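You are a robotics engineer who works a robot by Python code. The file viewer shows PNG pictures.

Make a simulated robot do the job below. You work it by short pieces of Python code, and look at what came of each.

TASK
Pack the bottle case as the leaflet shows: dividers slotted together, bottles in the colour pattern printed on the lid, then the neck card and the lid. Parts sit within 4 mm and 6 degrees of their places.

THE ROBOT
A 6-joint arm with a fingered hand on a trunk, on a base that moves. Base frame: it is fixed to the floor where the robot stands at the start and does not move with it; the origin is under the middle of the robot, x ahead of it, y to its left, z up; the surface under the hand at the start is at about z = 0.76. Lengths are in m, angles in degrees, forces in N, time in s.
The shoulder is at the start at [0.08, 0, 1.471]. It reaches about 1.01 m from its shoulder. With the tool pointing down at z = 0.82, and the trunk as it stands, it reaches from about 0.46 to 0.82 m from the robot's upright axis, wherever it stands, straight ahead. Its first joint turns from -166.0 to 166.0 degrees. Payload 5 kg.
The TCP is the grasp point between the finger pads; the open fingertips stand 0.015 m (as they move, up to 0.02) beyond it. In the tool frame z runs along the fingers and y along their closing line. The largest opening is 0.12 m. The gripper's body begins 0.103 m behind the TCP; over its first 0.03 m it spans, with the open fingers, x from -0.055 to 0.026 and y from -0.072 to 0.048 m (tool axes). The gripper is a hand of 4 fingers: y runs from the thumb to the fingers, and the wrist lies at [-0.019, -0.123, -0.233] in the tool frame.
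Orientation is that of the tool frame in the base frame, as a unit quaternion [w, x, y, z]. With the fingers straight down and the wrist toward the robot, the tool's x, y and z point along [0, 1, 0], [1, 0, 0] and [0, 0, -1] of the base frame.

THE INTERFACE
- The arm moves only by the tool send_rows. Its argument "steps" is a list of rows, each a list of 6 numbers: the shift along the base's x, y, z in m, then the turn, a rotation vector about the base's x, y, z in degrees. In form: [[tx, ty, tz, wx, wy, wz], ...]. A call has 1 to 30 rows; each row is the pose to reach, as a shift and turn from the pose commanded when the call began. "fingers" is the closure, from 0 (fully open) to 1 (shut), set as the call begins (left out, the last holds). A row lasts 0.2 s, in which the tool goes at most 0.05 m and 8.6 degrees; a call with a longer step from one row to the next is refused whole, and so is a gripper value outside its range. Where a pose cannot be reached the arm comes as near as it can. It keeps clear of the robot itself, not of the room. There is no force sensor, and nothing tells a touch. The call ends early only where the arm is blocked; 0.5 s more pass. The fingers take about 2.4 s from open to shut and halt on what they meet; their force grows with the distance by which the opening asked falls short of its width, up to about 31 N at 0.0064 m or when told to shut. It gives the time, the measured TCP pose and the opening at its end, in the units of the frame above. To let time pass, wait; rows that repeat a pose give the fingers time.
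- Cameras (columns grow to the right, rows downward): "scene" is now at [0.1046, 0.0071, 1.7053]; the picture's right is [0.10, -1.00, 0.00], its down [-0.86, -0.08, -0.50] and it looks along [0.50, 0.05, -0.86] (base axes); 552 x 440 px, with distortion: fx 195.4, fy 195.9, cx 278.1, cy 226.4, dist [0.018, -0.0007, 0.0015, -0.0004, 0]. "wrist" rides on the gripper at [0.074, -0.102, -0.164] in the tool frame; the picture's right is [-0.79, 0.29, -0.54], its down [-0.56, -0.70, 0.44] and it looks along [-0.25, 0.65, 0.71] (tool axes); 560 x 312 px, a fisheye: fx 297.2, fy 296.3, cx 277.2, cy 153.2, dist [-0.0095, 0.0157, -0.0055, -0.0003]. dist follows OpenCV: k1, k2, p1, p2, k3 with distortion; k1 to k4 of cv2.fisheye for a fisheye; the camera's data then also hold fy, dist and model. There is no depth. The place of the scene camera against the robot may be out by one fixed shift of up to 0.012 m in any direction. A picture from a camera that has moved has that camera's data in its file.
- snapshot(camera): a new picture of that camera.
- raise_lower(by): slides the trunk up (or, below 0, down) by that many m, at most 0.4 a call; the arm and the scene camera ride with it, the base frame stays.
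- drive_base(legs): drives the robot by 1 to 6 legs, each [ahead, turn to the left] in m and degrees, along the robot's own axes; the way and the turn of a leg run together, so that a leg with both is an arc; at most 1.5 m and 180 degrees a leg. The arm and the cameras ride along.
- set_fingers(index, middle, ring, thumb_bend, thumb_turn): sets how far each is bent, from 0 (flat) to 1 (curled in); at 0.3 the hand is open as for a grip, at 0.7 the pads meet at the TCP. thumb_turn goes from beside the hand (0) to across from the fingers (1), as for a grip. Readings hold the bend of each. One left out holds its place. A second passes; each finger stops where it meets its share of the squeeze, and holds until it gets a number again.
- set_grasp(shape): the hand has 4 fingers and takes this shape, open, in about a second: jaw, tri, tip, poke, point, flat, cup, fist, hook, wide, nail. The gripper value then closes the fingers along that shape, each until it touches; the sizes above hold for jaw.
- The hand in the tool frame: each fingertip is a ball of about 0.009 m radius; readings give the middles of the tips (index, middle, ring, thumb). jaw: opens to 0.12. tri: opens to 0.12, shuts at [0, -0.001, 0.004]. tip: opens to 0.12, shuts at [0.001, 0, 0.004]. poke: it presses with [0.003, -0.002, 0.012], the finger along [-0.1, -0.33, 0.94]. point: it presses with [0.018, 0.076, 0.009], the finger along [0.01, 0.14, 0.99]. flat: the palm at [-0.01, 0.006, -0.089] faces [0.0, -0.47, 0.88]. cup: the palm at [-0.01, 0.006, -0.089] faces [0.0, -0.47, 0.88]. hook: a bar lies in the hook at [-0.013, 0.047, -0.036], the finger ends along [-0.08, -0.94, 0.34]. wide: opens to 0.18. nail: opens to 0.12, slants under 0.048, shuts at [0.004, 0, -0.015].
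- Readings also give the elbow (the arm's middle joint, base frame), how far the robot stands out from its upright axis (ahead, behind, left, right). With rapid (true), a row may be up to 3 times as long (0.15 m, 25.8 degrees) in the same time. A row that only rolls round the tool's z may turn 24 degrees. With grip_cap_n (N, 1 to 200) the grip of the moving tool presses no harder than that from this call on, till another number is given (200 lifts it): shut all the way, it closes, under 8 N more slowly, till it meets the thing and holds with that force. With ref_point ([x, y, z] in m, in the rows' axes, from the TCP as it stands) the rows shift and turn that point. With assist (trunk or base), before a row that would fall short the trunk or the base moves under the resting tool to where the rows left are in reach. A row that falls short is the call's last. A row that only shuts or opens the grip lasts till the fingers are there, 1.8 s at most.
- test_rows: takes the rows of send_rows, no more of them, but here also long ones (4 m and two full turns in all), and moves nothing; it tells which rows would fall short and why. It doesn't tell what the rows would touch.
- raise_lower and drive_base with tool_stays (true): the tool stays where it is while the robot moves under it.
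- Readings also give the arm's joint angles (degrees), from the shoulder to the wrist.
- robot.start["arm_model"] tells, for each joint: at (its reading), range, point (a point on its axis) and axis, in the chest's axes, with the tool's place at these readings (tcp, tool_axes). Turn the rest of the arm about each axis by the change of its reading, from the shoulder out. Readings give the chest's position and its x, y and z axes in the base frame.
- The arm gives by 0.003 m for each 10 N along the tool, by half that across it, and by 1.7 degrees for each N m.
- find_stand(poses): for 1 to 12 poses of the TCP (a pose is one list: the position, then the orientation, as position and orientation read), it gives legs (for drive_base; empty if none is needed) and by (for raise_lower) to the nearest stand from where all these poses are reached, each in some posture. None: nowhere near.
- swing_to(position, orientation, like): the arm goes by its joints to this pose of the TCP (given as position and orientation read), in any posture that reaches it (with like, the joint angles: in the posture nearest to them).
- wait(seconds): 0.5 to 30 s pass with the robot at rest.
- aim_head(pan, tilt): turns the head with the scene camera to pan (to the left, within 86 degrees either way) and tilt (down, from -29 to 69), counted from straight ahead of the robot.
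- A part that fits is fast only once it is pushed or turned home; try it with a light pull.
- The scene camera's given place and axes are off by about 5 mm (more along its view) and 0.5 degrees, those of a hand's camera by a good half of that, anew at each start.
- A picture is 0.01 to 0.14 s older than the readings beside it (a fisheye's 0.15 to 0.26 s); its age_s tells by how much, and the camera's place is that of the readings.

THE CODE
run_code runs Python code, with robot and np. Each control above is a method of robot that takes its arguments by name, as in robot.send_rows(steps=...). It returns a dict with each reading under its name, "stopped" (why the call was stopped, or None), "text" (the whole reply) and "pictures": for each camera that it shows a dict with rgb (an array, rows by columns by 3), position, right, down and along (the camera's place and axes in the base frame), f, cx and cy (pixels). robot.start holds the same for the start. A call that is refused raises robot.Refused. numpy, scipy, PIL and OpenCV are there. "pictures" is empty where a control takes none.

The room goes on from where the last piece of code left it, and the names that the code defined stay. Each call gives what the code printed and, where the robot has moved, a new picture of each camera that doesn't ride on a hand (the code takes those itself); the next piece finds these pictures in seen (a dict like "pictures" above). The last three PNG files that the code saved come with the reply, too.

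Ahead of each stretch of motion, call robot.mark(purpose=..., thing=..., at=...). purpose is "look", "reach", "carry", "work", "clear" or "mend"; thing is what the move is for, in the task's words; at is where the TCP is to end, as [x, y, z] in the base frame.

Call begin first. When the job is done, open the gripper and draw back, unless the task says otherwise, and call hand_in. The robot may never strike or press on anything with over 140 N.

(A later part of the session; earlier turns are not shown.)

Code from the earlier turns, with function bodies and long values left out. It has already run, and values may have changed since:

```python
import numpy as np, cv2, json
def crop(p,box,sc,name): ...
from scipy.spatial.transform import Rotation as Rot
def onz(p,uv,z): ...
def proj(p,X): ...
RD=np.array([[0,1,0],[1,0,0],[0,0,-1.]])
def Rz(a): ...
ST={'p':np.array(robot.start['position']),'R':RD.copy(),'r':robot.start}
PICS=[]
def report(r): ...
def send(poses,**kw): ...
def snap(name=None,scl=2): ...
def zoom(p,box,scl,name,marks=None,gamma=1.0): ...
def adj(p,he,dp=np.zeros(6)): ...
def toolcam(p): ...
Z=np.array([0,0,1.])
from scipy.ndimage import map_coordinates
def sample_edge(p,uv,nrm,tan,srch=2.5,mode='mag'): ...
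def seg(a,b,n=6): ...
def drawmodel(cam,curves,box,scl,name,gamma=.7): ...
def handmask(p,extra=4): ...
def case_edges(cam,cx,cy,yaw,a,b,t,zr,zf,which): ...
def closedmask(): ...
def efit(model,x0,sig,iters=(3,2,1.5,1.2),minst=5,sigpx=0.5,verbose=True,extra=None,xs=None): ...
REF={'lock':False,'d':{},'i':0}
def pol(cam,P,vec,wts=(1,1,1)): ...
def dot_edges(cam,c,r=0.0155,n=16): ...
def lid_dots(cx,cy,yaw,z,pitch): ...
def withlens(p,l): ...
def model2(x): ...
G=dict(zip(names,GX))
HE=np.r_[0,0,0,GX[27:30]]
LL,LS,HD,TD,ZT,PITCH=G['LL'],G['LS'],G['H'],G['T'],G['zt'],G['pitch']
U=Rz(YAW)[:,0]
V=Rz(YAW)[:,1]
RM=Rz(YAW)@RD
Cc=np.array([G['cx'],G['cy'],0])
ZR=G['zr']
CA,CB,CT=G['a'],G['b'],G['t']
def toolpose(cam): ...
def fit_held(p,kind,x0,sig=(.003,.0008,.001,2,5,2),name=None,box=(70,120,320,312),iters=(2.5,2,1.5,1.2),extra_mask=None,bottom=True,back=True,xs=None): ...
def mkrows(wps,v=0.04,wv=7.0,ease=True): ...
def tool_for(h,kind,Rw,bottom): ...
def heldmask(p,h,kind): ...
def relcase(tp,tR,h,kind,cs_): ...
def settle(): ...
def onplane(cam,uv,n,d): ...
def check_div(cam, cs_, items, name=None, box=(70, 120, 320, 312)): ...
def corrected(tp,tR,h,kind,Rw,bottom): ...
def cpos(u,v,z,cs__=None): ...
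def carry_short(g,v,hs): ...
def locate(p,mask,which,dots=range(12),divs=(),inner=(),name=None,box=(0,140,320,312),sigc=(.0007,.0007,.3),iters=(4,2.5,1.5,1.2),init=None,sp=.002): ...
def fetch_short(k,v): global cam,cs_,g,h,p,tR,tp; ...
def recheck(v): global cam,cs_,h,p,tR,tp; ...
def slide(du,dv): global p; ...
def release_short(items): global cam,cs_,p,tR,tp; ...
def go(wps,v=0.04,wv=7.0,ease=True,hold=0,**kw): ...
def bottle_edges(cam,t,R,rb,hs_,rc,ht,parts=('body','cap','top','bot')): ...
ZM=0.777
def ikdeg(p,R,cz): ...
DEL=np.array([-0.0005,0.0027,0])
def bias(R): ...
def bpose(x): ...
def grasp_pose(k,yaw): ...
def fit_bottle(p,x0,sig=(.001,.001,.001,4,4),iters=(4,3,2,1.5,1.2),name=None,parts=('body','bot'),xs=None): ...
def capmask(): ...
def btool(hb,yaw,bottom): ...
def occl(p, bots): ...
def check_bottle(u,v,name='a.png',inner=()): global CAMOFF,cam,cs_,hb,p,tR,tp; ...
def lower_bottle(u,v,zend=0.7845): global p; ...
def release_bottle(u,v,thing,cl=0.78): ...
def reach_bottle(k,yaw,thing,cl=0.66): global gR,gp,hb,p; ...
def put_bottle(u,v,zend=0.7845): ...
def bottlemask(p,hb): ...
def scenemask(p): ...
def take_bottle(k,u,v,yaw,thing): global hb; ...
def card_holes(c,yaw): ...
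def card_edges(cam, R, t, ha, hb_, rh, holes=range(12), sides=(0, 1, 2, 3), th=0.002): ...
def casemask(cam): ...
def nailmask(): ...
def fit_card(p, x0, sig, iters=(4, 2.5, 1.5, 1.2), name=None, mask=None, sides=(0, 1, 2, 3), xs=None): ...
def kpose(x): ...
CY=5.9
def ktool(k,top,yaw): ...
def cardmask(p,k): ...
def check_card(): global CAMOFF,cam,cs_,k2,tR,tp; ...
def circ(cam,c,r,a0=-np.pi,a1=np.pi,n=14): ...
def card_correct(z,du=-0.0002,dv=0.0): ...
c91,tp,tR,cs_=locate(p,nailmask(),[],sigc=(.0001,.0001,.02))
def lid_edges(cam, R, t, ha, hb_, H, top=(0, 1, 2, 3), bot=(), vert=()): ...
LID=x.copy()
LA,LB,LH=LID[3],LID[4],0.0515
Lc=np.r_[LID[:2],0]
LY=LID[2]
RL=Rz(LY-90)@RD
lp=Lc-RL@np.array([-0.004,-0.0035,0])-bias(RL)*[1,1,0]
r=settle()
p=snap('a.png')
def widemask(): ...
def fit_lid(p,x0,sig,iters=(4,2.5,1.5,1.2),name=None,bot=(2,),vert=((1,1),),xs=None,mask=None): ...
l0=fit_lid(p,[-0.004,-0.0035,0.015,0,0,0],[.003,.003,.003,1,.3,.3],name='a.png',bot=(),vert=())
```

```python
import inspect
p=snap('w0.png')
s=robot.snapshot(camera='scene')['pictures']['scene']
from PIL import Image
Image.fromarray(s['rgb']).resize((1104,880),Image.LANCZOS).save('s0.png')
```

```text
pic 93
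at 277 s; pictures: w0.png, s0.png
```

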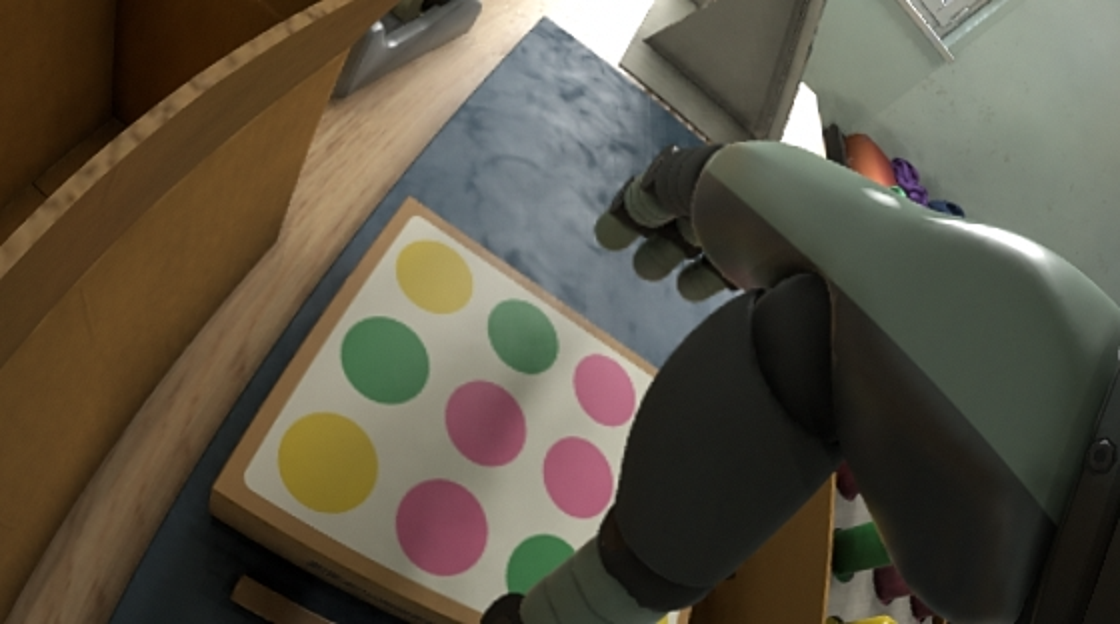

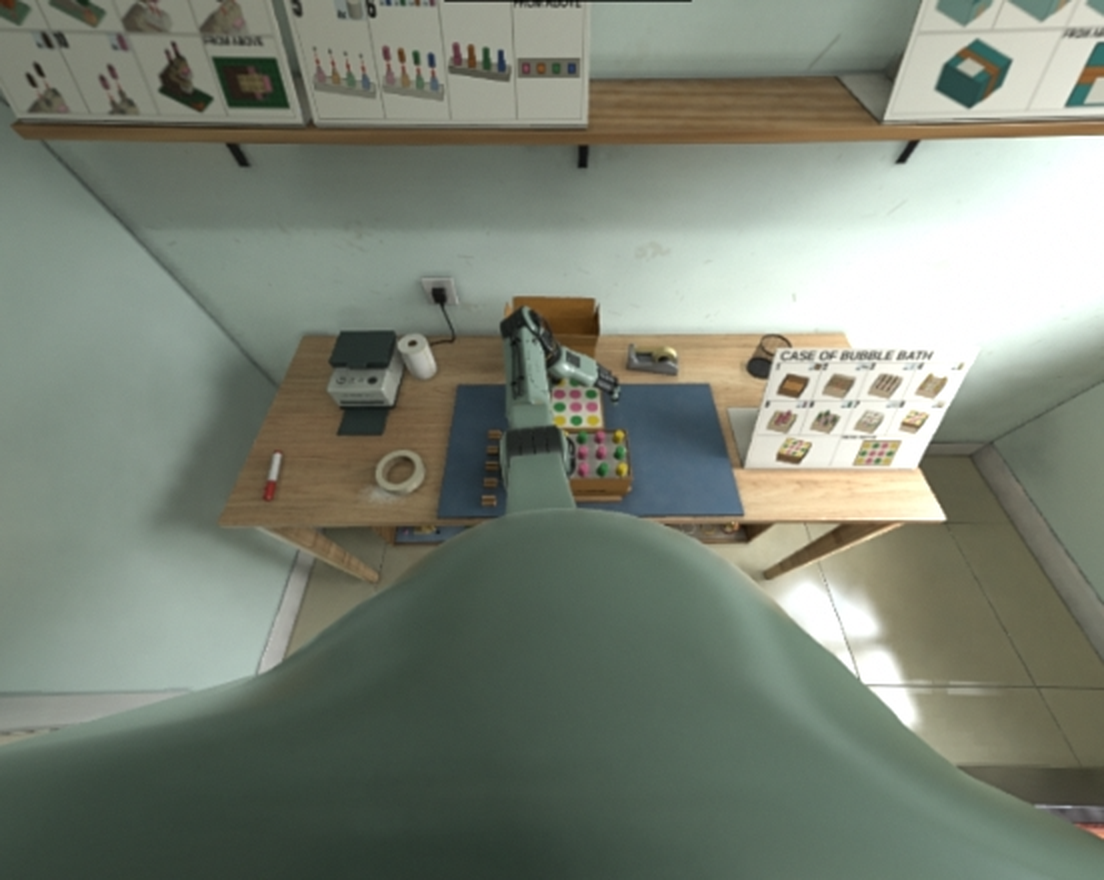

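```python
tgt=ST['p']+np.array([0,0,-0.030])
robot.mark(purpose='reach',thing='lid',at=[round(float(v),4) for v in tgt])
go([(tgt,None)],v=0.015)
r=send([(ST['p'],ST['R'])]*3,fingers=1.0,grip_cap_n=10)
print(r['text'])
p=snap('w0.png')
```

```text
t 278.0 p [0.7406 0.0197 0.8144] err mm [-0.6 -2.5 -0.6] deg [ 0.11  0.01 -0.1 ] open 0.1639 stopped None
t 280.1 p [0.7409 0.0198 0.8149] err mm [-0.3 -2.4 -0.1] deg [ 0.23 -0.1  -0.1 ] open 0.1351 stopped None
t: 280.1
position: [0.7409, 0.0198, 0.8149]
orientation: [-0.002, 0.999, 0.05, 0.001]
opening: 0.1351
shape: wide
bend: [0.28, 0.28, 0.28, 0.11, 0.97]
fingertips: [[0.0087, 0.0746, -0.0001], [-0.0138, 0.0736, 0.0015], [-0.0362, 0.0741, -0.002], [0.0011, -0.0777, -0.0027]]
joint angles: [-12.5, 44.6, 0.0, 36.7, -36.5, -87.0, 100.6]
elbow: [0.3859, 0.0677, 1.1378]
joints allow a turn about the tool's z of: [0.0, -160.0]
trunk travel left (down, up): [-0.68, 0.16]
robot x, y, heading: [0.0015, 0.0048, 0.1]
stands out: [0.818, 0.296, 0.338, 0.338]
chest position: [0.0009, 0.0007, 1.4015]
chest axes: [[1.0, 0.0001, 0.0], [-0.0001, 1.0, 0.0], [0.0, 0.0, 1.0]]
head pan, tilt: [5.5, 59.7]
pic 94
at 280 s; pictures: scene, w0.png
```

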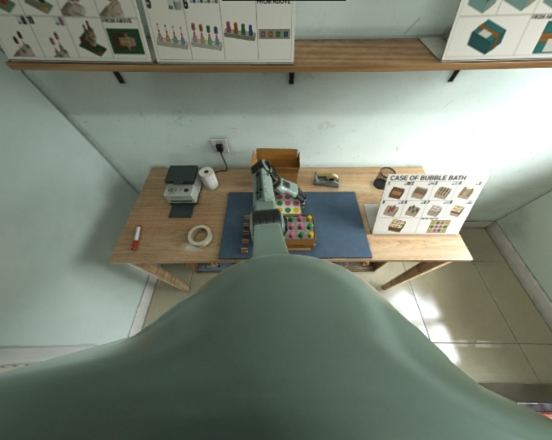

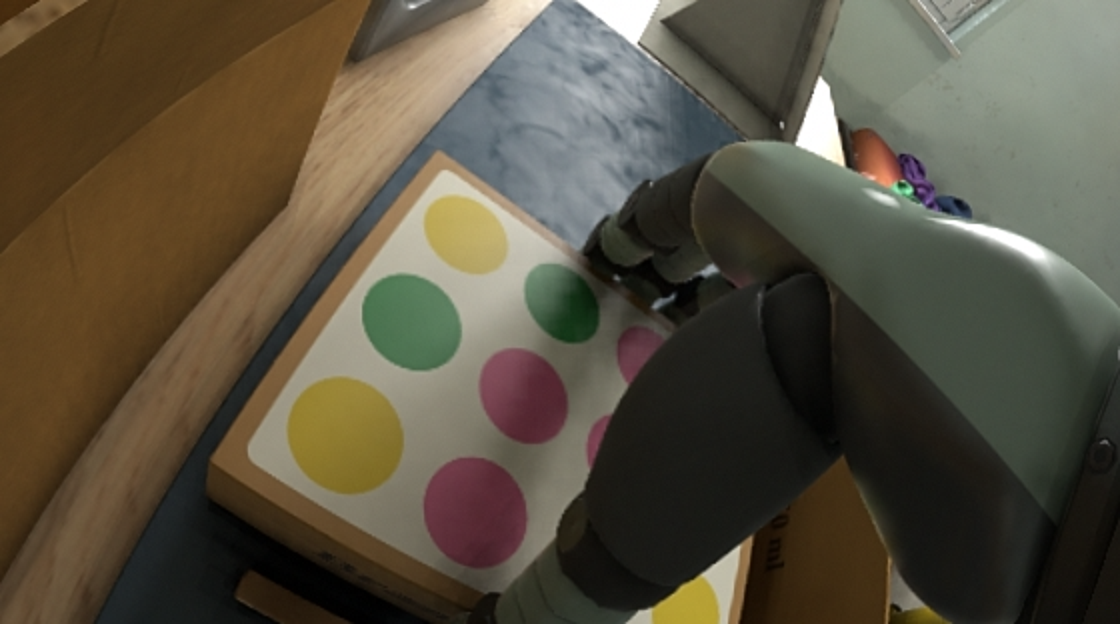

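```python
def gripmask():
    m=np.zeros((312,560),np.uint8)
    cv2.fillPoly(m,[np.array([(288,128),(294,105),(330,70),(360,66),(560,130),(560,312),(228,312),(234,296),(252,288),(276,258),(292,240),(298,205),(330,168),(310,150)])],1)
    return cv2.dilate(m,np.ones((5,5),np.uint8))
x0=l0.copy(); x0[2]-=0.029; x0[1]-=0.002
l1=fit_lid(p,x0,[.004,.004,.004,2,2,2],name='f.png',mask=gripmask(),iters=(6,4,2.5,1.5,1.2))
```

```text
rms px 0.26 n 139
lid in tool mm [ -2.2681  -4.4907 -15.2206] deg [-0.655  -0.1314  0.038 ] sd [0.0518 0.0904 0.1828] [0.0699 0.1038 0.1756]
at 280 s; pictures: f.png
```

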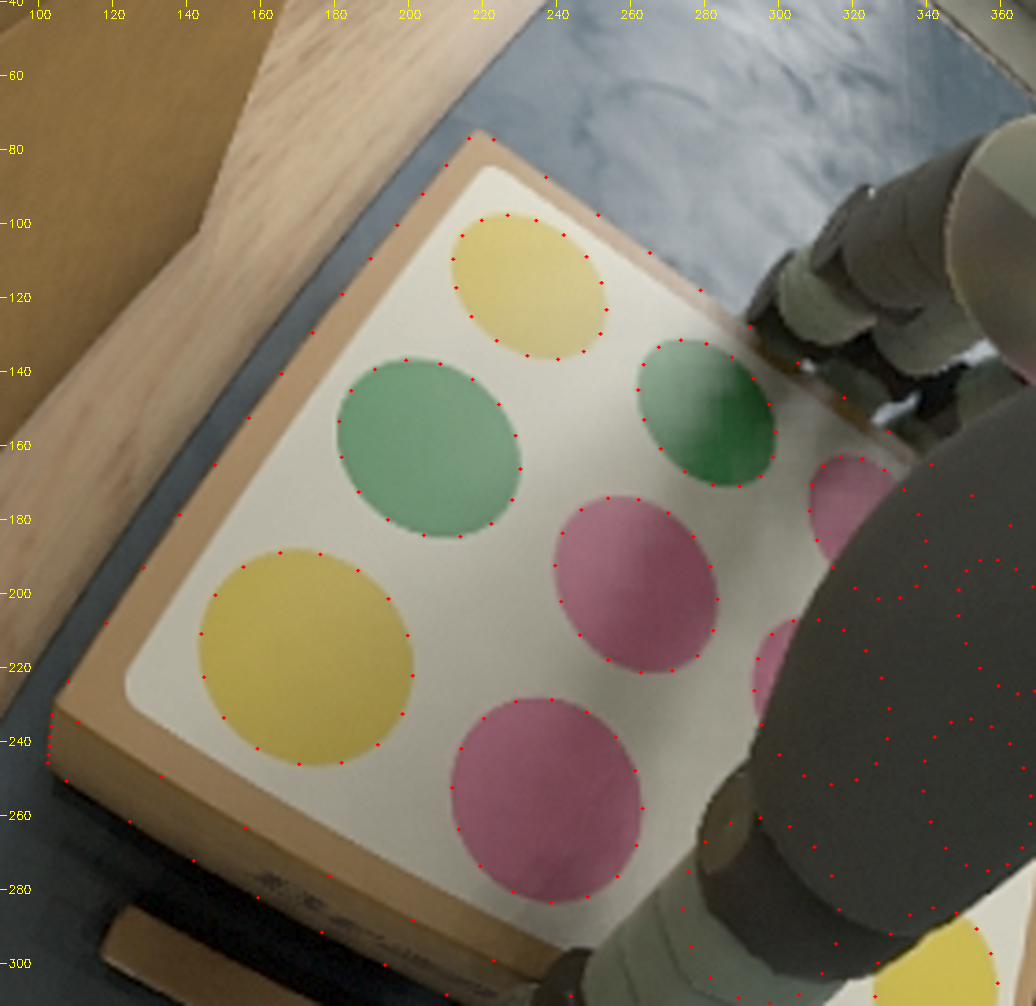

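```python
robot.mark(purpose='carry',thing='lid',at=[0.552,-0.026,0.94])
go([(ST['p']+np.array([0,0,0.045]),None)],v=0.015)
print(ST['r']['fingertips'])
p=snap('w0.png')
l2=fit_lid(p,l1,[.004,.004,.004,2,2,2],name='f.png',mask=gripmask(),iters=(6,4,2.5,1.5,1.2))
```

```text
t 281.5 p [0.74   0.0202 0.8583] err mm [-1.2 -2.  -1.7] deg [ 0.12 -0.11 -0.1 ] open 0.1353 stopped None
[[0.0087, 0.0746, -0.0001], [-0.0138, 0.0736, 0.0015], [-0.0362, 0.0741, -0.002], [0.0001, -0.0779, -0.003]]
pic 95
rms px 0.29 n 137
lid in tool mm [ -2.558   -4.8923 -14.9717] deg [-0.4179 -0.0995  0.6585] sd [0.0547 0.0964 0.1938] [0.0731 0.1132 0.1785]
at 282 s; pictures: scene, w0.png, f.png
```

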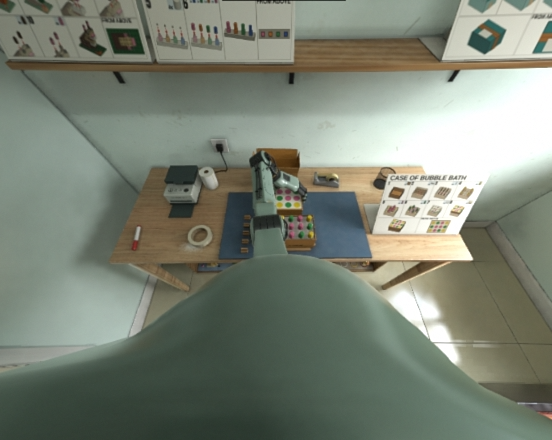

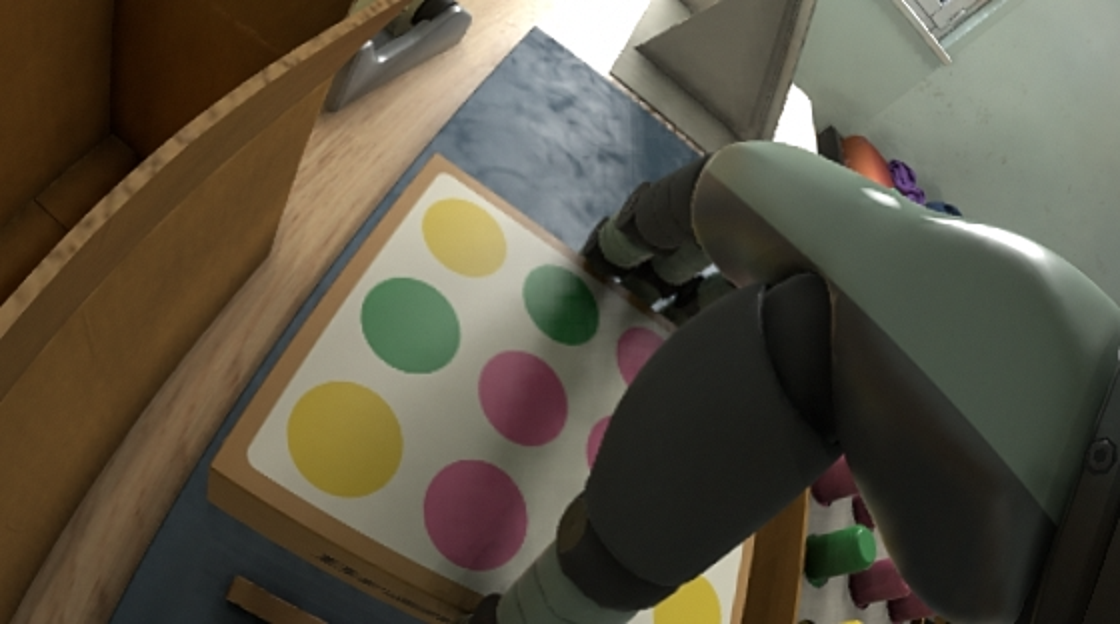

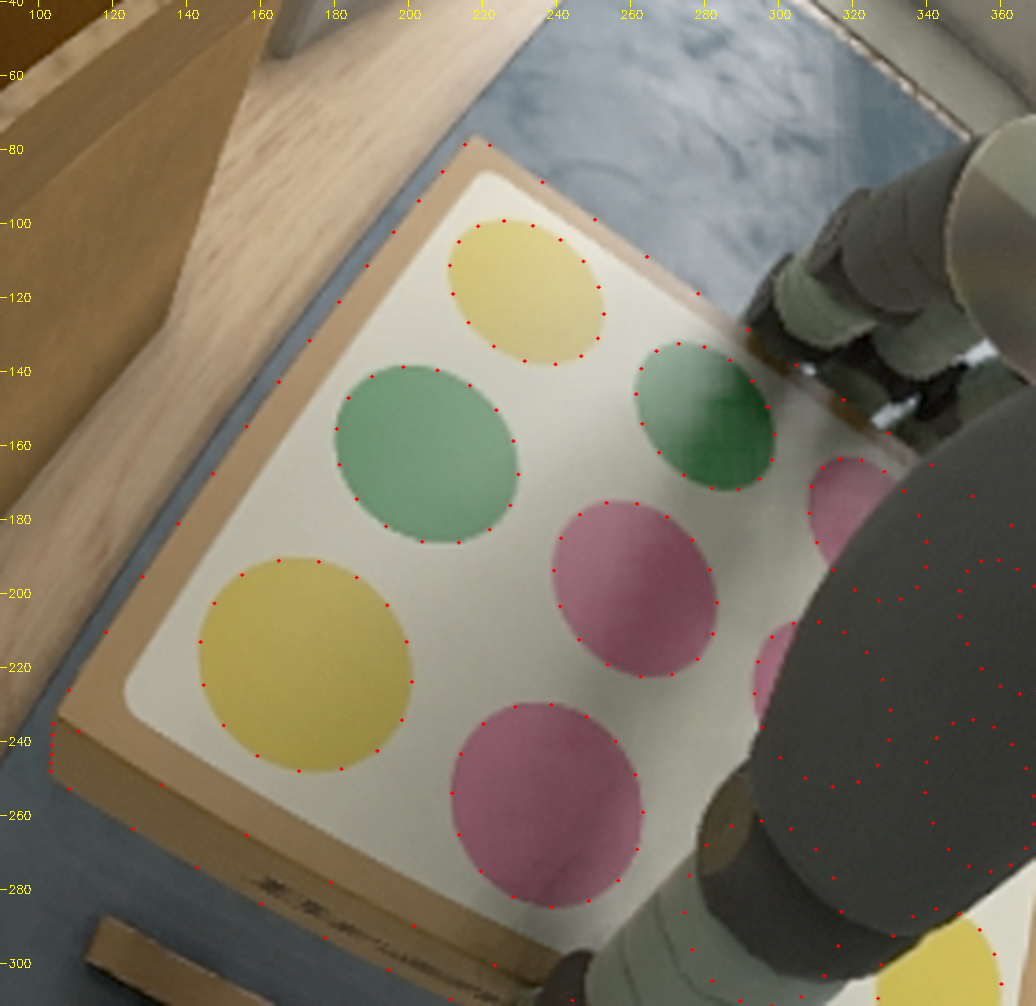

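```python
top=cpos(0.035,0,0.904+LH)
tp_,R_=ktool(l2,top,CY+90)
cmd=tp_-bias(R_)
print(top,cmd,np.degrees(Rot.from_matrix(R_@RM.T).as_rotvec()))
p0=ST['p'].copy()
w1=np.r_[p0[:2],0.925]; w2=np.r_[(p0-0.015*U)[:2],0.945]
go([(w1,None),(w2,None),(cmd,R_)],v=0.03,wv=6.0)
settle()
print(ST['r']['text'])
p=snap('w0.png')
l3=fit_lid(p,l2,[.004,.004,.004,2,2,2],name='f.png',mask=gripmask(),iters=(6,4,2.5,1.5,1.2))
```

```text
[ 0.585  -0.0229  0.9555] [ 0.5912 -0.0185  0.9426] [0.6443 0.1685 0.4973]
t 285.9 p [ 0.5897 -0.0192  0.942 ] err mm [-1.5 -0.7 -0.6] deg [-0.15 -0.3  -0.24] open 0.1354 stopped None
t: 286.4
position: [0.5897, -0.0192, 0.9418]
orientation: [-0.001, 0.666, 0.746, 0.004]
opening: 0.1354
shape: wide
bend: [0.29, 0.28, 0.28, 0.06, 0.97]
fingertips: [[0.0072, 0.0742, -0.0001], [-0.0143, 0.0727, 0.0029], [-0.0345, 0.073, -0.0027], [-0.0002, -0.0789, -0.0023]]
joint angles: [8.0, 8.3, 0.0, 118.2, 9.1, -90.4, -11.3]
elbow: [0.1767, -0.0151, 1.0044]
trunk travel left (down, up): [-0.68, 0.16]
robot x, y, heading: [0.0015, 0.0048, 0.1]
stands out: [0.686, 0.296, 0.338, 0.338]
chest position: [0.001, 0.0006, 1.4015]
chest axes: [[1.0, 0.0, -0.0001], [0.0, 1.0, 0.0], [0.0001, 0.0, 1.0]]
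head pan, tilt: [5.5, 59.7]
pic 96
rms px 0.25 n 137
lid in tool mm [ -2.2418  -5.7969 -15.0773] deg [-0.2616  0.2458  1.027 ] sd [0.051  0.0903 0.1928] [0.067  0.1105 0.179 ]
at 286 s; pictures: scene, w0.png, f.png
```

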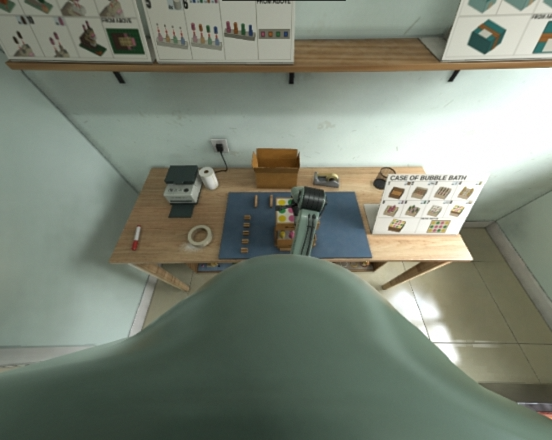

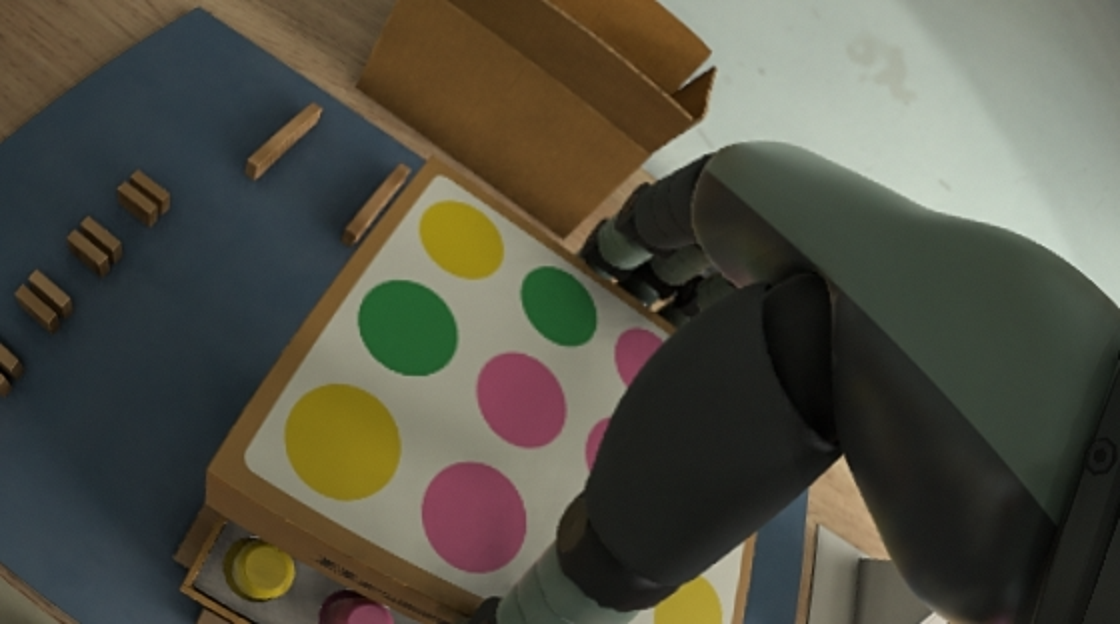

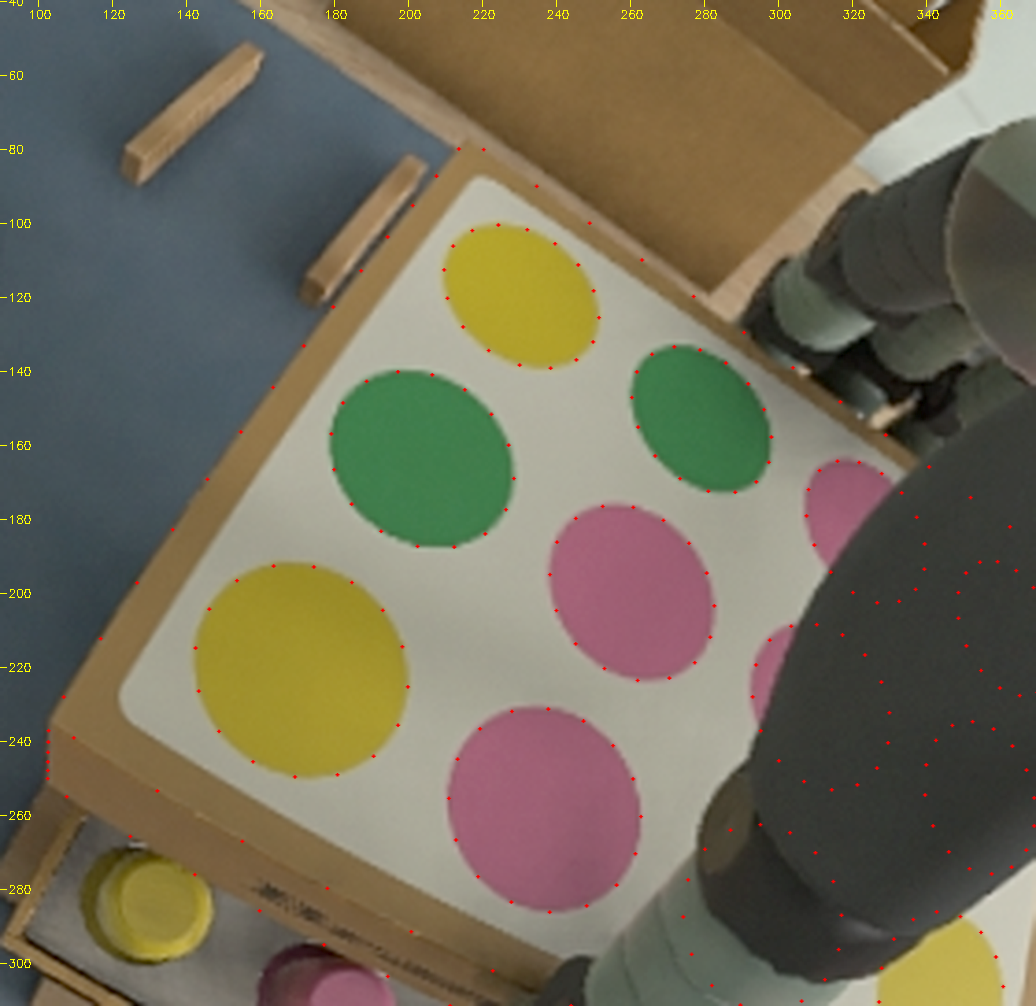

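```python
CAMOFF=p['cR'].T@((p['cR']-RM)@DEL+np.array([-.0003,.0008,-.0003]))
cam0=adj(p,HE,np.r_[p['cR']@CAMOFF,0,0,0])
E=case_edges(cam0,Cc[0],Cc[1],CY,CA,CB,CT,ZR,0.779,['near_in','near_out','left_in','left_out'])
drawmodel(cam0,[e[1] for e in E],(70,230,190,312),9,'f.png',gamma=.6)
tp,tR=toolpose(cam0); print((tp-p['cp'])*1000,bias(p['cR'])*1000,np.degrees(Rot.from_matrix(tR@p['cR'].T).as_rotvec()))
```

```text
[-1.7793 -1.4699 -1.8379] [-1.6982 -1.1762 -2.0104] [-0.0147 -0.1228  0.079 ]
at 286 s; pictures: f.png
```

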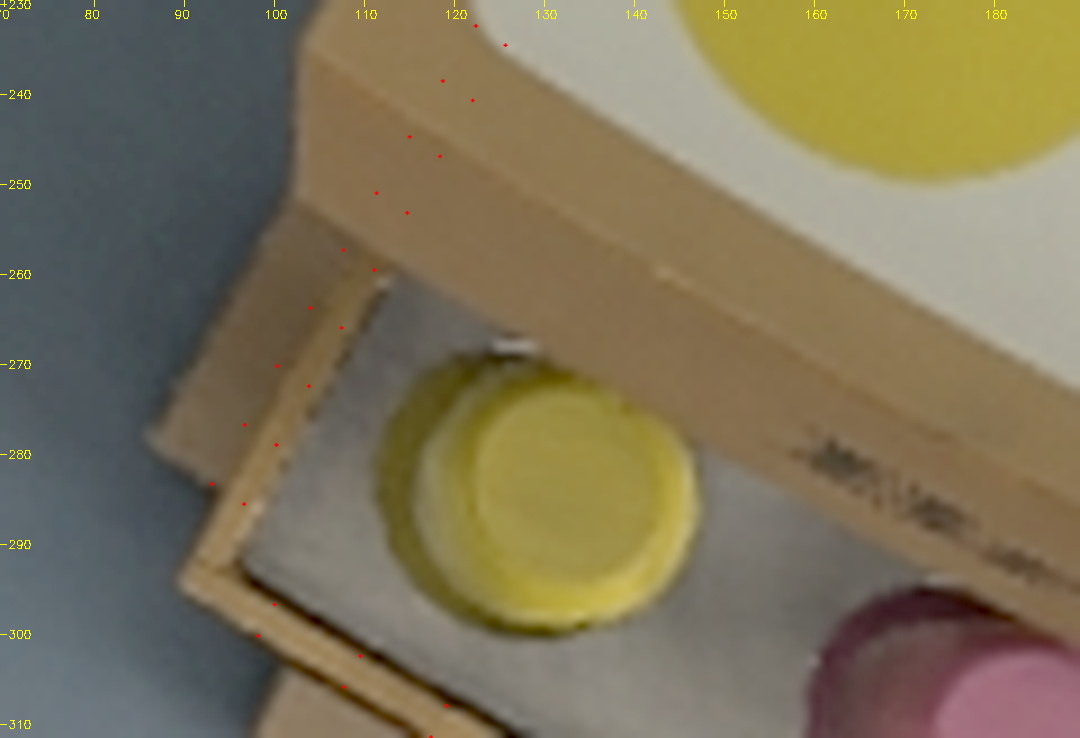

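```python
def lidmask(l,grow=3):
    cam=toolcam(PICS[-1]); R,t=kpose(l)
    pts=[]
    for z in (0,-LH):
        C=[(LA,LB,z),(-LA,LB,z),(-LA,-LB,z),(LA,-LB,z),(LA,LB,z)]
        for i in range(4): pts.append(seg(C[i],C[i+1],20))
    uv=proj(cam,np.vstack(pts)@R.T+t)
    m=np.zeros((312,560),np.uint8)
    for z0 in (0,80):
        cv2.fillPoly(m,[np.round(uv[z0:z0+80]).astype(np.int32)],1)
    for i in range(79):
        cv2.fillPoly(m,[np.round(uv[[i,i+1,81+i,80+i]]).astype(np.int32)],1)
    m=np.maximum(m,gripmask())
    return cv2.dilate(m,np.ones((2*grow+1,2*grow+1),np.uint8))
def case_edges2(cam,c,which,n=60):
    cx,cy,yaw=c;a,b,t,zr=CA,CB,CT,ZR
    R=Rz(yaw);o=np.array([cx,cy,0]);E=[];m=.004
    D={'near_in':((-a,-b+m,zr),(-a,b-m,zr),(-1,0,0)),'near_out':((-a-t,-b+m,zr),(-a-t,b-m,zr),(1,0,0)),
       'left_in':((-a+m,b,zr),(a-m,b,zr),(0,1,0)),'left_out':((-a+m,b+t,zr),(a-m,b+t,zr),(0,-1,0))}
    for k in which:
        p0,p1,vec=D[k]; P=seg(p0,p1,n)@R.T+o
        E.append((cam,P,pol(cam,P,R@np.array(vec,float),(1,.7,.3))))
    return E
print(cs_,Cc,CY)
mk=lidmask(l3)
raw=dict(p); raw['mask']=mk
W=['near_in','near_out','left_in','left_out']
def model(x):
    cam=adj(raw,HE,x[:6]); return case_edges2(cam,x[6:9],W)
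x0=np.r_[p['cR']@CAMOFF,0,0,0,Cc[0],Cc[1],CY]
x,sd,res=efit(model,x0,[.0007]*3+[.002]*3+[.001,.001,.3],iters=(3,2,1.5,1.2),minst=4)
print(x[:3]*1000,np.degrees(x[3:6]),(x[6:8]-Cc[:2])*1000,x[8],[np.round(r.mean(),2) for r in res])
drawmodel(adj(raw,HE,x[:6]),[e[1] for e in model(x)],(70,230,190,312),9,'f.png',gamma=.6)
for i,q in enumerate(PICS):
    if 'cp' in q and np.linalg.norm(q['cp']-p['cp'])<0.09: print(i,np.round(q['cp'],3),np.round(np.degrees(Rot.from_matrix(q['cR']@RM.T).as_rotvec()),0))
```

```text
[ 0.5502 -0.0265  5.9   ] [ 0.5502 -0.0265  0.    ] 5.9
rms px 0.32 n 38
[-0.4313  1.1151 -0.2106] [ 0.0309  0.0149 -0.0255] [ 0.277  -0.6565] 6.175011313501669 [np.float64(-0.14), np.float64(0.19), np.float64(-0.14), np.float64(0.16)]
7 [ 0.573 -0.043  0.948] [ 0.  0. -0.]
8 [ 0.573 -0.043  0.948] [ 0.  0. -0.]
9 [ 0.577 -0.043  0.936] [-0. -3. -1.]
10 [ 0.577 -0.043  0.936] [-0. -3. -1.]
12 [ 0.576 -0.044  0.92 ] [-0.  0.  0.]
15 [ 0.538 -0.048  0.94 ] [-0. -3. -1.]
17 [ 0.536 -0.038  0.921] [-0.  0.  0.]
20 [ 0.558 -0.071  0.943] [ -2.  -2. -91.]
21 [ 0.563 -0.069  0.938] [ -3.  -4. -90.]
23 [ 0.561 -0.054  0.928] [  0.   0. -90.]
25 [ 0.558 -0.028  0.943] [ -3.  -4. -90.]
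26 [ 0.558 -0.028  0.938] [ -3.  -3. -95.]
28 [ 0.558 -0.018  0.928] [ -0.  -0. -90.]
30 [0.554 0.014 0.943] [ -3.  -4. -92.]
32 [0.553 0.025 0.927] [  0.   0. -90.]
39 [0.587 0.042 0.982] [-1. -3. -0.]
40 [0.589 0.042 0.891] [ 1. -1. -0.]
41 [0.589 0.042 0.929] [ 1. -1. -0.]
43 [ 0.602 -0.083  0.983] [ 0. -1. -0.]
44 [ 0.605 -0.083  0.89 ] [-0.  0.  0.]
45 [ 0.605 -0.083  0.928] [-0.  0.  0.]
51 [ 0.598 -0.041  0.983] [ 0. -1. -0.]
52 [ 0.599 -0.041  0.89 ] [-2. -2.  0.]
53 [ 0.599 -0.041  0.928] [-2. -2.  0.]
55 [ 0.557 -0.045  0.983] [-1. -1.  0.]
56 [ 0.558 -0.046  0.888] [-1. -1. -0.]
57 [ 0.558 -0.046  0.926] [-1. -1. -0.]
59 [ 0.552 -0.004  0.983] [-1. -1.  0.]
60 [ 0.553 -0.006  0.889] [ 1. -1. -0.]
61 [ 0.553 -0.006  0.927] [ 1. -1. -0.]
65 [ 0.511 -0.009  0.927] [-0. -1. -0.]
67 [0.547 0.037 0.983] [-0. -1. 55.]
68 [0.547 0.036 0.89 ] [-1. -1. 55.]
69 [0.547 0.036 0.928] [-1. -1. 55.]
71 [0.593 0.001 0.983] [-0. -1. 30.]
72 [ 0.593 -0.002  0.889] [-0. -1. 30.]
73 [ 0.593 -0.002  0.927] [-0. -1. 30.]
77 [ 0.514 -0.053  0.929] [-1. -1. -0.]
79 [ 0.562 -0.087  0.983] [ -1.  -1. -55.]
81 [ 0.56  -0.087  0.928] [ -1.  -2. -55.]
88 [ 0.551 -0.028  0.891] [  0.   0. -90.]
89 [ 0.553 -0.029  0.884] [  1.  -1. -90.]
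90 [ 0.553 -0.029  0.883] [  1.  -1. -90.]
91 [ 0.553 -0.029  0.928] [  1.  -1. -90.]
96 [ 0.591 -0.018  0.943] [1. 0. 0.]
at 286 s; pictures: f.png
```

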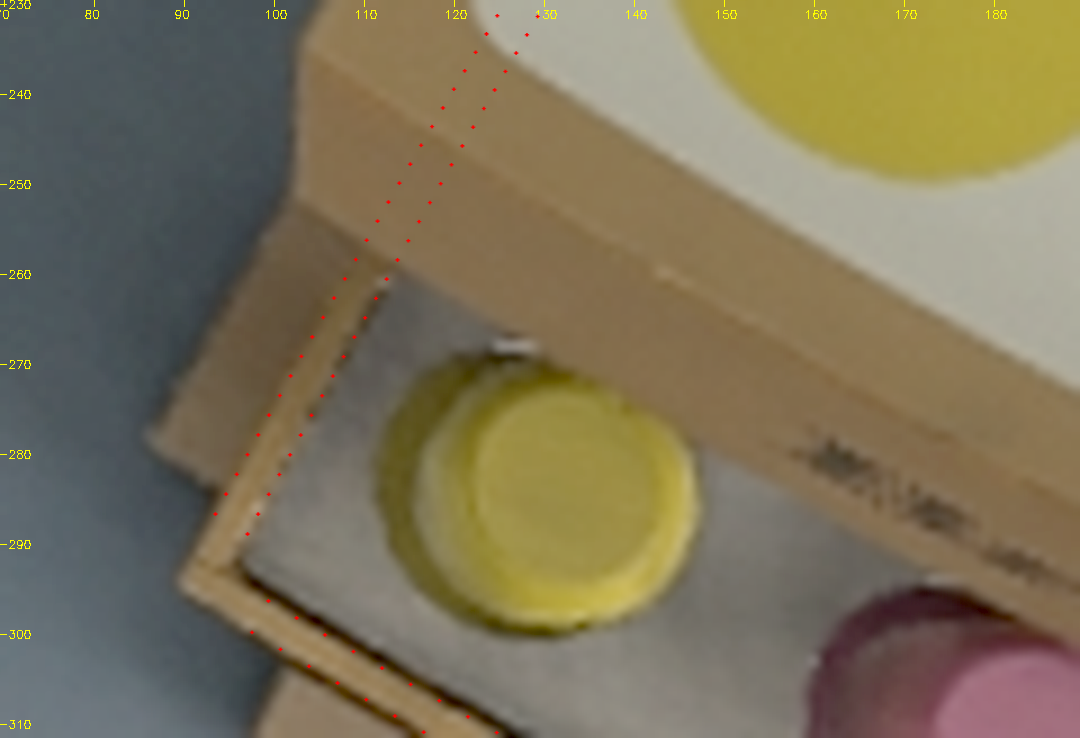

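```python
crop(PICS[57],(0,0,560,312),2,'a.png'); crop(PICS[53],(0,0,560,312),2,'b.png'); crop(PICS[91],(0,0,560,312),2,'c.png')
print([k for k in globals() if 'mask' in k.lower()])
```

```text
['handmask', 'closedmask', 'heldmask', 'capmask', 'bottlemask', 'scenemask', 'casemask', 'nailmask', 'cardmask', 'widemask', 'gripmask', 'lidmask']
at 286 s; pictures: a.png, b.png, c.png
```

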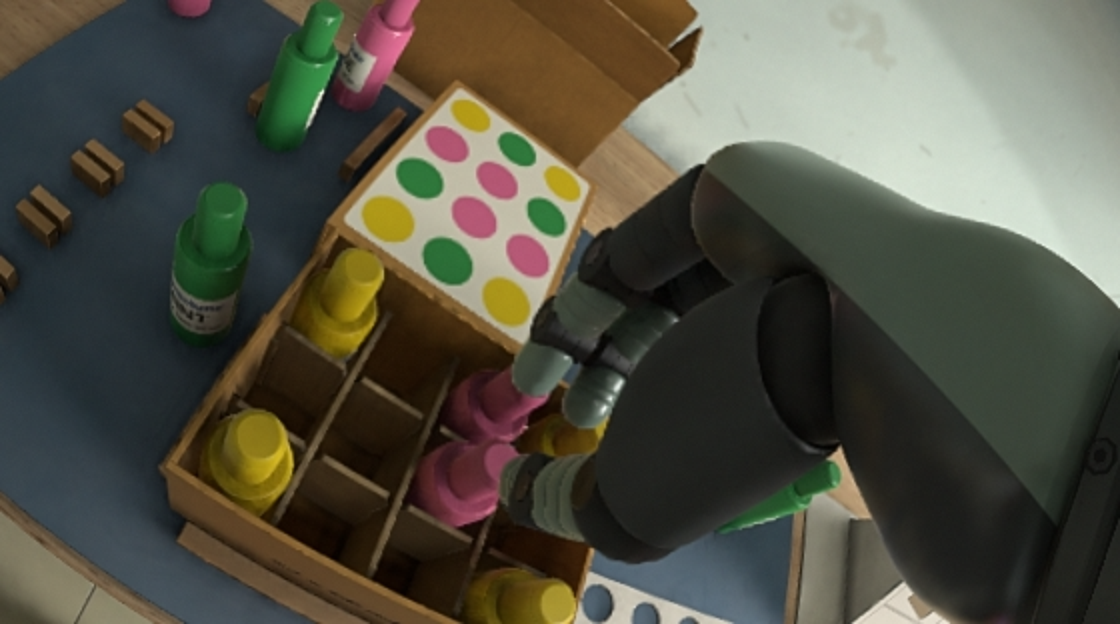

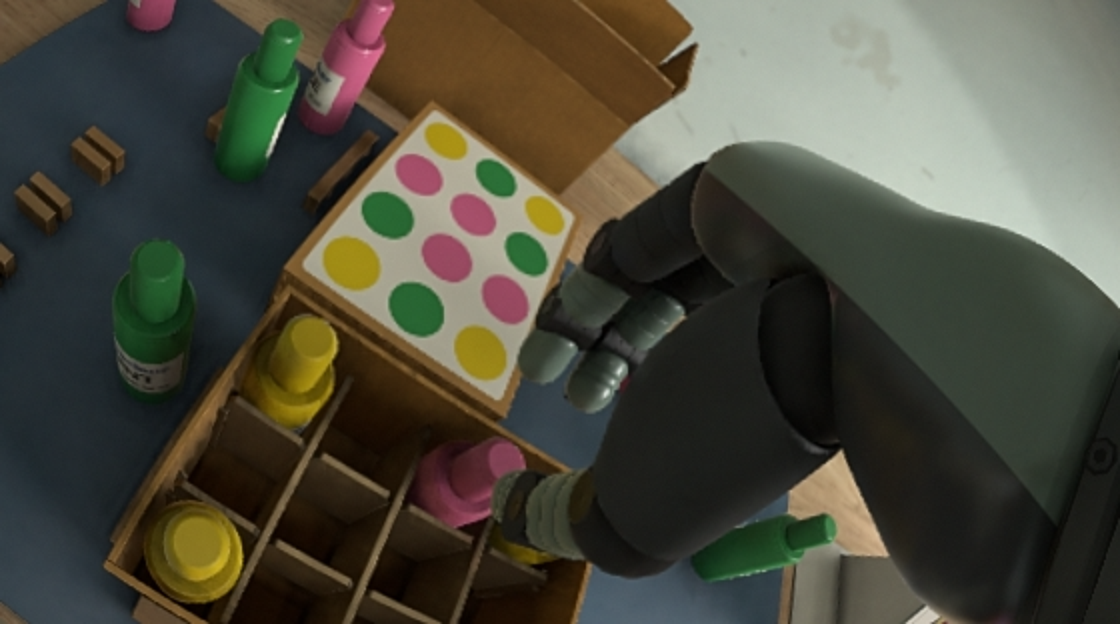

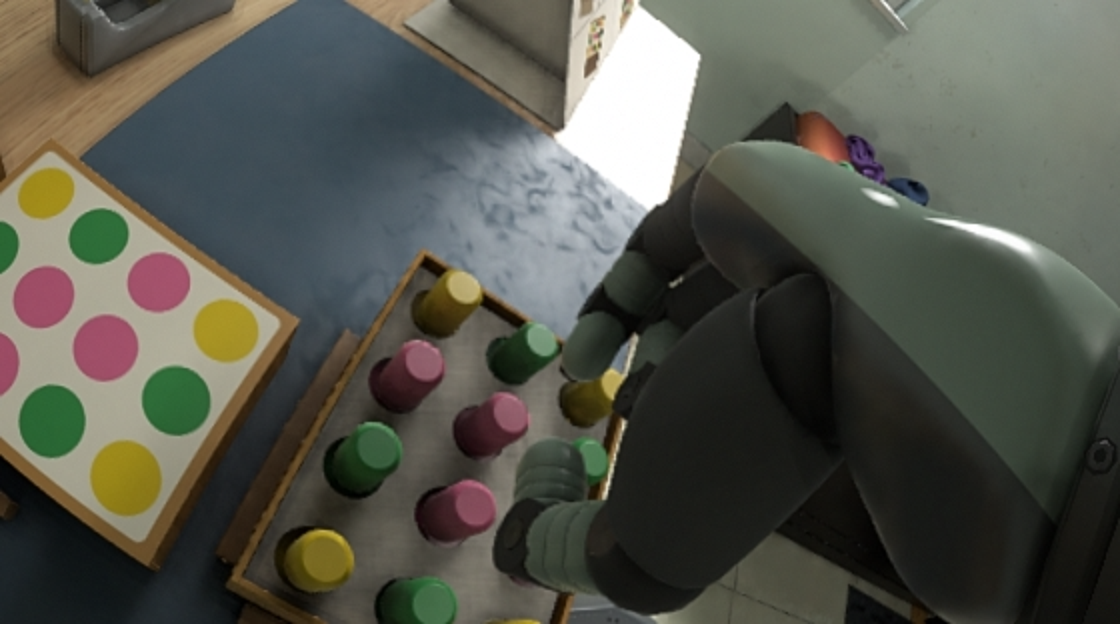

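```python
camc=adj(p,HE,x[:6])
for nm,uv in [('corner',(100,4)),('left',(0,69)),('far',(212,83)),('right1',(403.5,246)),('right2',(398,311)),('near1',(0,281)),('near2',(34,311))]:
    P=onz(camc,np.array([uv],float),ZM)[0]; print(nm,np.round([(P-Cc)@U,(P-Cc)@V],4))
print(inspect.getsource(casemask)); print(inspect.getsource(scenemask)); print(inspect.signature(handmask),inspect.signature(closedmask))
```

```text
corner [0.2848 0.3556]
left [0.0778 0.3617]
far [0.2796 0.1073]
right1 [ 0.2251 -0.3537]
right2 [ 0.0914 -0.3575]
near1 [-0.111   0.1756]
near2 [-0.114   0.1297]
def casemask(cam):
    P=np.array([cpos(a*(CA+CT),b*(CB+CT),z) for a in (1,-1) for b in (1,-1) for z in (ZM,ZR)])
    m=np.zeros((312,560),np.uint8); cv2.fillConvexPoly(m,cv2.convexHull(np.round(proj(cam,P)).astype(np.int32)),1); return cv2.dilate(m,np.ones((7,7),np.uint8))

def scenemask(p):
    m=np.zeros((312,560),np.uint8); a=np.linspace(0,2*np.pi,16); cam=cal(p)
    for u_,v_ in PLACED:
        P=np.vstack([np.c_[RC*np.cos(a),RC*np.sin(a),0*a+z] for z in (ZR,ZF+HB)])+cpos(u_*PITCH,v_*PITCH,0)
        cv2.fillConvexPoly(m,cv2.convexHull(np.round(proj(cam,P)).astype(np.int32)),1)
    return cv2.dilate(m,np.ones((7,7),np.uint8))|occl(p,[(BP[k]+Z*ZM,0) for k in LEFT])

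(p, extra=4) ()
at 286 s; pictures: none, as the robot has not moved
```

```python
def edgepts(cam,which,rng,off,srch=3,mask=None,n=60):
    if which in('left','right'): P=np.array([Cc+U*u+V*off+Z*ZM for u in np.linspace(*rng,n)]); vec=V*np.sign(off)
    else: P=np.array([Cc+U*off+V*v+Z*ZM for v in np.linspace(*rng,n)]); vec=U*np.sign(off)
    uv=proj(cam,P); tan=np.gradient(uv,axis=0); tan/=np.linalg.norm(tan,axis=1,keepdims=True); nrm=np.c_[tan[:,1],-tan[:,0]]
    REF['lock']=False
    m,st=sample_edge(cam,uv,nrm,tan,srch,pol(cam,P,vec,(1,.4,-.2)))
    ok=st>12
    if mask is not None: ok&=map_coordinates(mask,[uv[:,1],uv[:,0]],order=0,mode='nearest')==0
    Q=onz(cam,m[ok],ZM)-Cc
    return np.c_[Q@U,Q@V],m[ok]
for w,rng,off in [('left',(0.08,0.275),.359),('far',(0.12,0.345),.283),('right',(0.09,0.22),-.355),('near',(0.12,0.18),-.112)]:
    Q,m=edgepts(camc,w,rng,off,mask=mk)
    a,b=(Q[:,0],Q[:,1]) if w in('left','right') else (Q[:,1],Q[:,0])
    c=np.polyfit(a-a.mean(),b,1); print(w,len(a),'at',a.mean().round(4),'off',c[1].round(4),'slope deg',np.degrees(c[0]).round(2),'rms mm',(np.std(b-np.polyval(c,a-a.mean()))*1000).round(2))
```

```text
left 60 at 0.1777 off 0.3596 slope deg 0.27 rms mm 0.23
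far 60 at 0.2334 off 0.2864 slope deg -0.02 rms mm 0.27
Traceback (most recent call last):
  File "code104", line 12, in <module>
    Q,m=edgepts(camc,w,rng,off,mask=mk)
        ~~~~~~~^^^^^^^^^^^^^^^^^^^^^^^^
  File "code104", line 9, in edgepts
    Q=onz(cam,m[ok],ZM)-Cc
      ~~~^^^^^^^^^^^^^^
  File "code2", line 14, in onz
    d=rays(p,uv); o=np.array(p['position']); t=(z-o[2])/d[:,2]
  File "code2", line 11, in rays
    n=n.reshape(-1,2); d=np.c_[n,np.ones(len(n))]@Rof(p).T
      ^^^^^^^^^
AttributeError: 'NoneType' object has no attribute 'reshape'
at 286 s; pictures: none, as the robot has not moved
```

```python
def rob(a,b):
    ok=np.ones(len(a),bool)
    best=None
    rng=np.random.default_rng(0)
    for _ in range(200):
        i,j=rng.choice(len(a),2,replace=False)
        s=(b[i]-b[j])/(a[i]-a[j]+1e-12)
        if abs(s)>.03: continue
        k=np.abs(b-b[i]-s*(a-a[i]))<.0006
        if best is None or k.sum()>best.sum(): best=k
    return best
def matlines(cam,mask=None):
    out=[]
    for w,rng,off,ref in [('left',(0.0,0.275),.3596,.18),('far',(0.12,0.345),.2864,.23),('right',(0.0,0.25),-.358,.15),('near',(0.0,0.25),-.1115,.15)]:
        try:
            Q,m=edgepts(cam,w,rng,off,mask=mask,n=100)
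            a,b=(Q[:,0],Q[:,1]) if w in('left','right') else (Q[:,1],Q[:,0])
            k=rob(a,b); a,b=a[k],b[k]
            c=np.polyfit(a-ref,b,1); out.append('%s n%d span %.2f off %.1f sl %.2f'%(w,len(a),np.ptp(a),c[1]*1000,np.degrees(c[0])))
        except Exception as e: out.append(w+' -')
    print(' | '.join(out))
matlines(camc,mk); matlines(cam0,mk)
LC={}
for i in (41,45,53,57,61,65,77):
    q=PICS[i]; CAMOFF=q['cR'].T@((q['cR']-RM)@DEL+np.array([-.0003,.0008,-.0003]))
    m=handmask(q)
    c_=locate(q,m,['far_in','far_out','near_in','near_out','left_in','left_out'],sigc=(.001,.001,.3))
    LC[i]=c_; print(i,end=' '); matlines(c_[0],m)
CAMOFF=p['cR'].T@((p['cR']-RM)@DEL+np.array([-.0003,.0008,-.0003]))
```

```text
left n70 span 0.19 off 359.6 sl 0.27 | far n96 span 0.22 off 286.4 sl -0.05 | right - | near n14 span 0.04 off -111.0 sl -1.26
left n70 span 0.19 off 359.0 sl 0.29 | far n96 span 0.22 off 286.4 sl -0.11 | right - | near n14 span 0.04 off -110.9 sl -1.43
rms px 0.19 n 92
cam corr [ 0.3329  0.4816 -2.3757] [-0.0102  0.0386  0.0163] case [ 0.5503 -0.0265  5.86  ] d [ 0.0635 -0.0178] tool-cmd [-2.6311 -0.6054 -4.0107] [0.0901 0.1678 0.0377]
41 left n76 span 0.21 off 359.9 sl -0.22 | far n64 span 0.21 off 286.1 sl 0.15 | right n7 span 0.02 off -354.7 sl -0.99 | near n9 span 0.02 off -113.7 sl 0.83
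rms px 0.19 n 288
cam corr [-0.9419  0.0996 -1.4885] [-0.0585 -0.0672  0.0014] case [ 0.5503 -0.0266  5.8607] d [ 0.127  -0.0797] tool-cmd [-3.7009 -0.8634 -5.0595] [ 0.2641 -0.1543 -0.2055]
45 left n18 span 0.05 off 358.5 sl 0.07 | far n38 span 0.13 off 286.3 sl 0.14 | right n12 span 0.03 off -354.0 sl 0.79 | near n9 span 0.02 off -108.8 sl 1.60
rms px 0.18 n 264
cam corr [-0.4585  1.0674 -2.9393] [-0.0906 -0.0371  0.0009] case [ 0.5504 -0.0265  5.8971] d [ 0.1943 -0.0499] tool-cmd [-2.4989 -0.7343 -7.0978] [ 0.2184 -0.1741 -0.2471]
53 left n32 span 0.09 off 358.8 sl -0.24 | far n45 span 0.17 off 286.2 sl 0.12 | right n18 span 0.10 off -354.2 sl -0.01 | near -
rms px 0.19 n 263
cam corr [-0.7071  1.4351 -0.0413] [-0.0194 -0.0991  0.0364] case [ 0.5503 -0.0265  5.8664] d [0.1058 0.0029] tool-cmd [-1.5907 -0.136  -2.5647] [-0.1229 -0.0866 -0.1194]
57 left n39 span 0.11 off 358.3 sl -0.07 | far n35 span 0.15 off 285.8 sl 0.06 | right n32 span 0.11 off -355.0 sl 0.43 | near n35 span 0.10 off -110.9 sl -0.10
rms px 0.20 n 190
cam corr [-0.1498  1.8932  0.0419] [-0.0009 -0.1037  0.0397] case [ 0.5502 -0.0265  5.8548] d [0.0323 0.0056] tool-cmd [-0.9626  0.3378 -2.5493] [-0.0452 -0.0393 -0.09  ]
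61 left n74 span 0.20 off 359.1 sl -0.12 | far n78 span 0.21 off 286.0 sl 0.13 | right n34 span 0.14 off -354.2 sl 0.21 | near n33 span 0.10 off -111.9 sl -1.92
rms px 0.27 n 212
cam corr [ 0.3047  1.2273 -1.6737] [ 0.0302 -0.1897 -0.004 ] case [ 0.5503 -0.0268  5.9237] d [ 0.0871 -0.2594] tool-cmd [-1.8909  0.0649 -4.8558] [-0.1759 -0.2214 -0.1783]
65 left n67 span 0.18 off 358.0 sl 0.24 | far n54 span 0.16 off 285.9 sl 0.12 | right n36 span 0.13 off -355.1 sl -0.54 | near n77 span 0.21 off -111.6 sl -0.08
rms px 0.32 n 269
cam corr [-1.495   0.5329 -3.9239] [-0.0276 -0.2675  0.0404] case [ 0.5506 -0.0268  5.7592] d [ 0.3657 -0.2534] tool-cmd [-0.7553  0.1829 -6.3767] [ 0.0288 -0.5512  0.0456]
77 left n39 span 0.11 off 357.4 sl 0.32 | far n57 span 0.13 off 286.4 sl 0.16 | right n28 span 0.10 off -352.8 sl -0.08 | near n75 span 0.19 off -110.8 sl 0.02
at 286 s; pictures: none, as the robot has not moved
```

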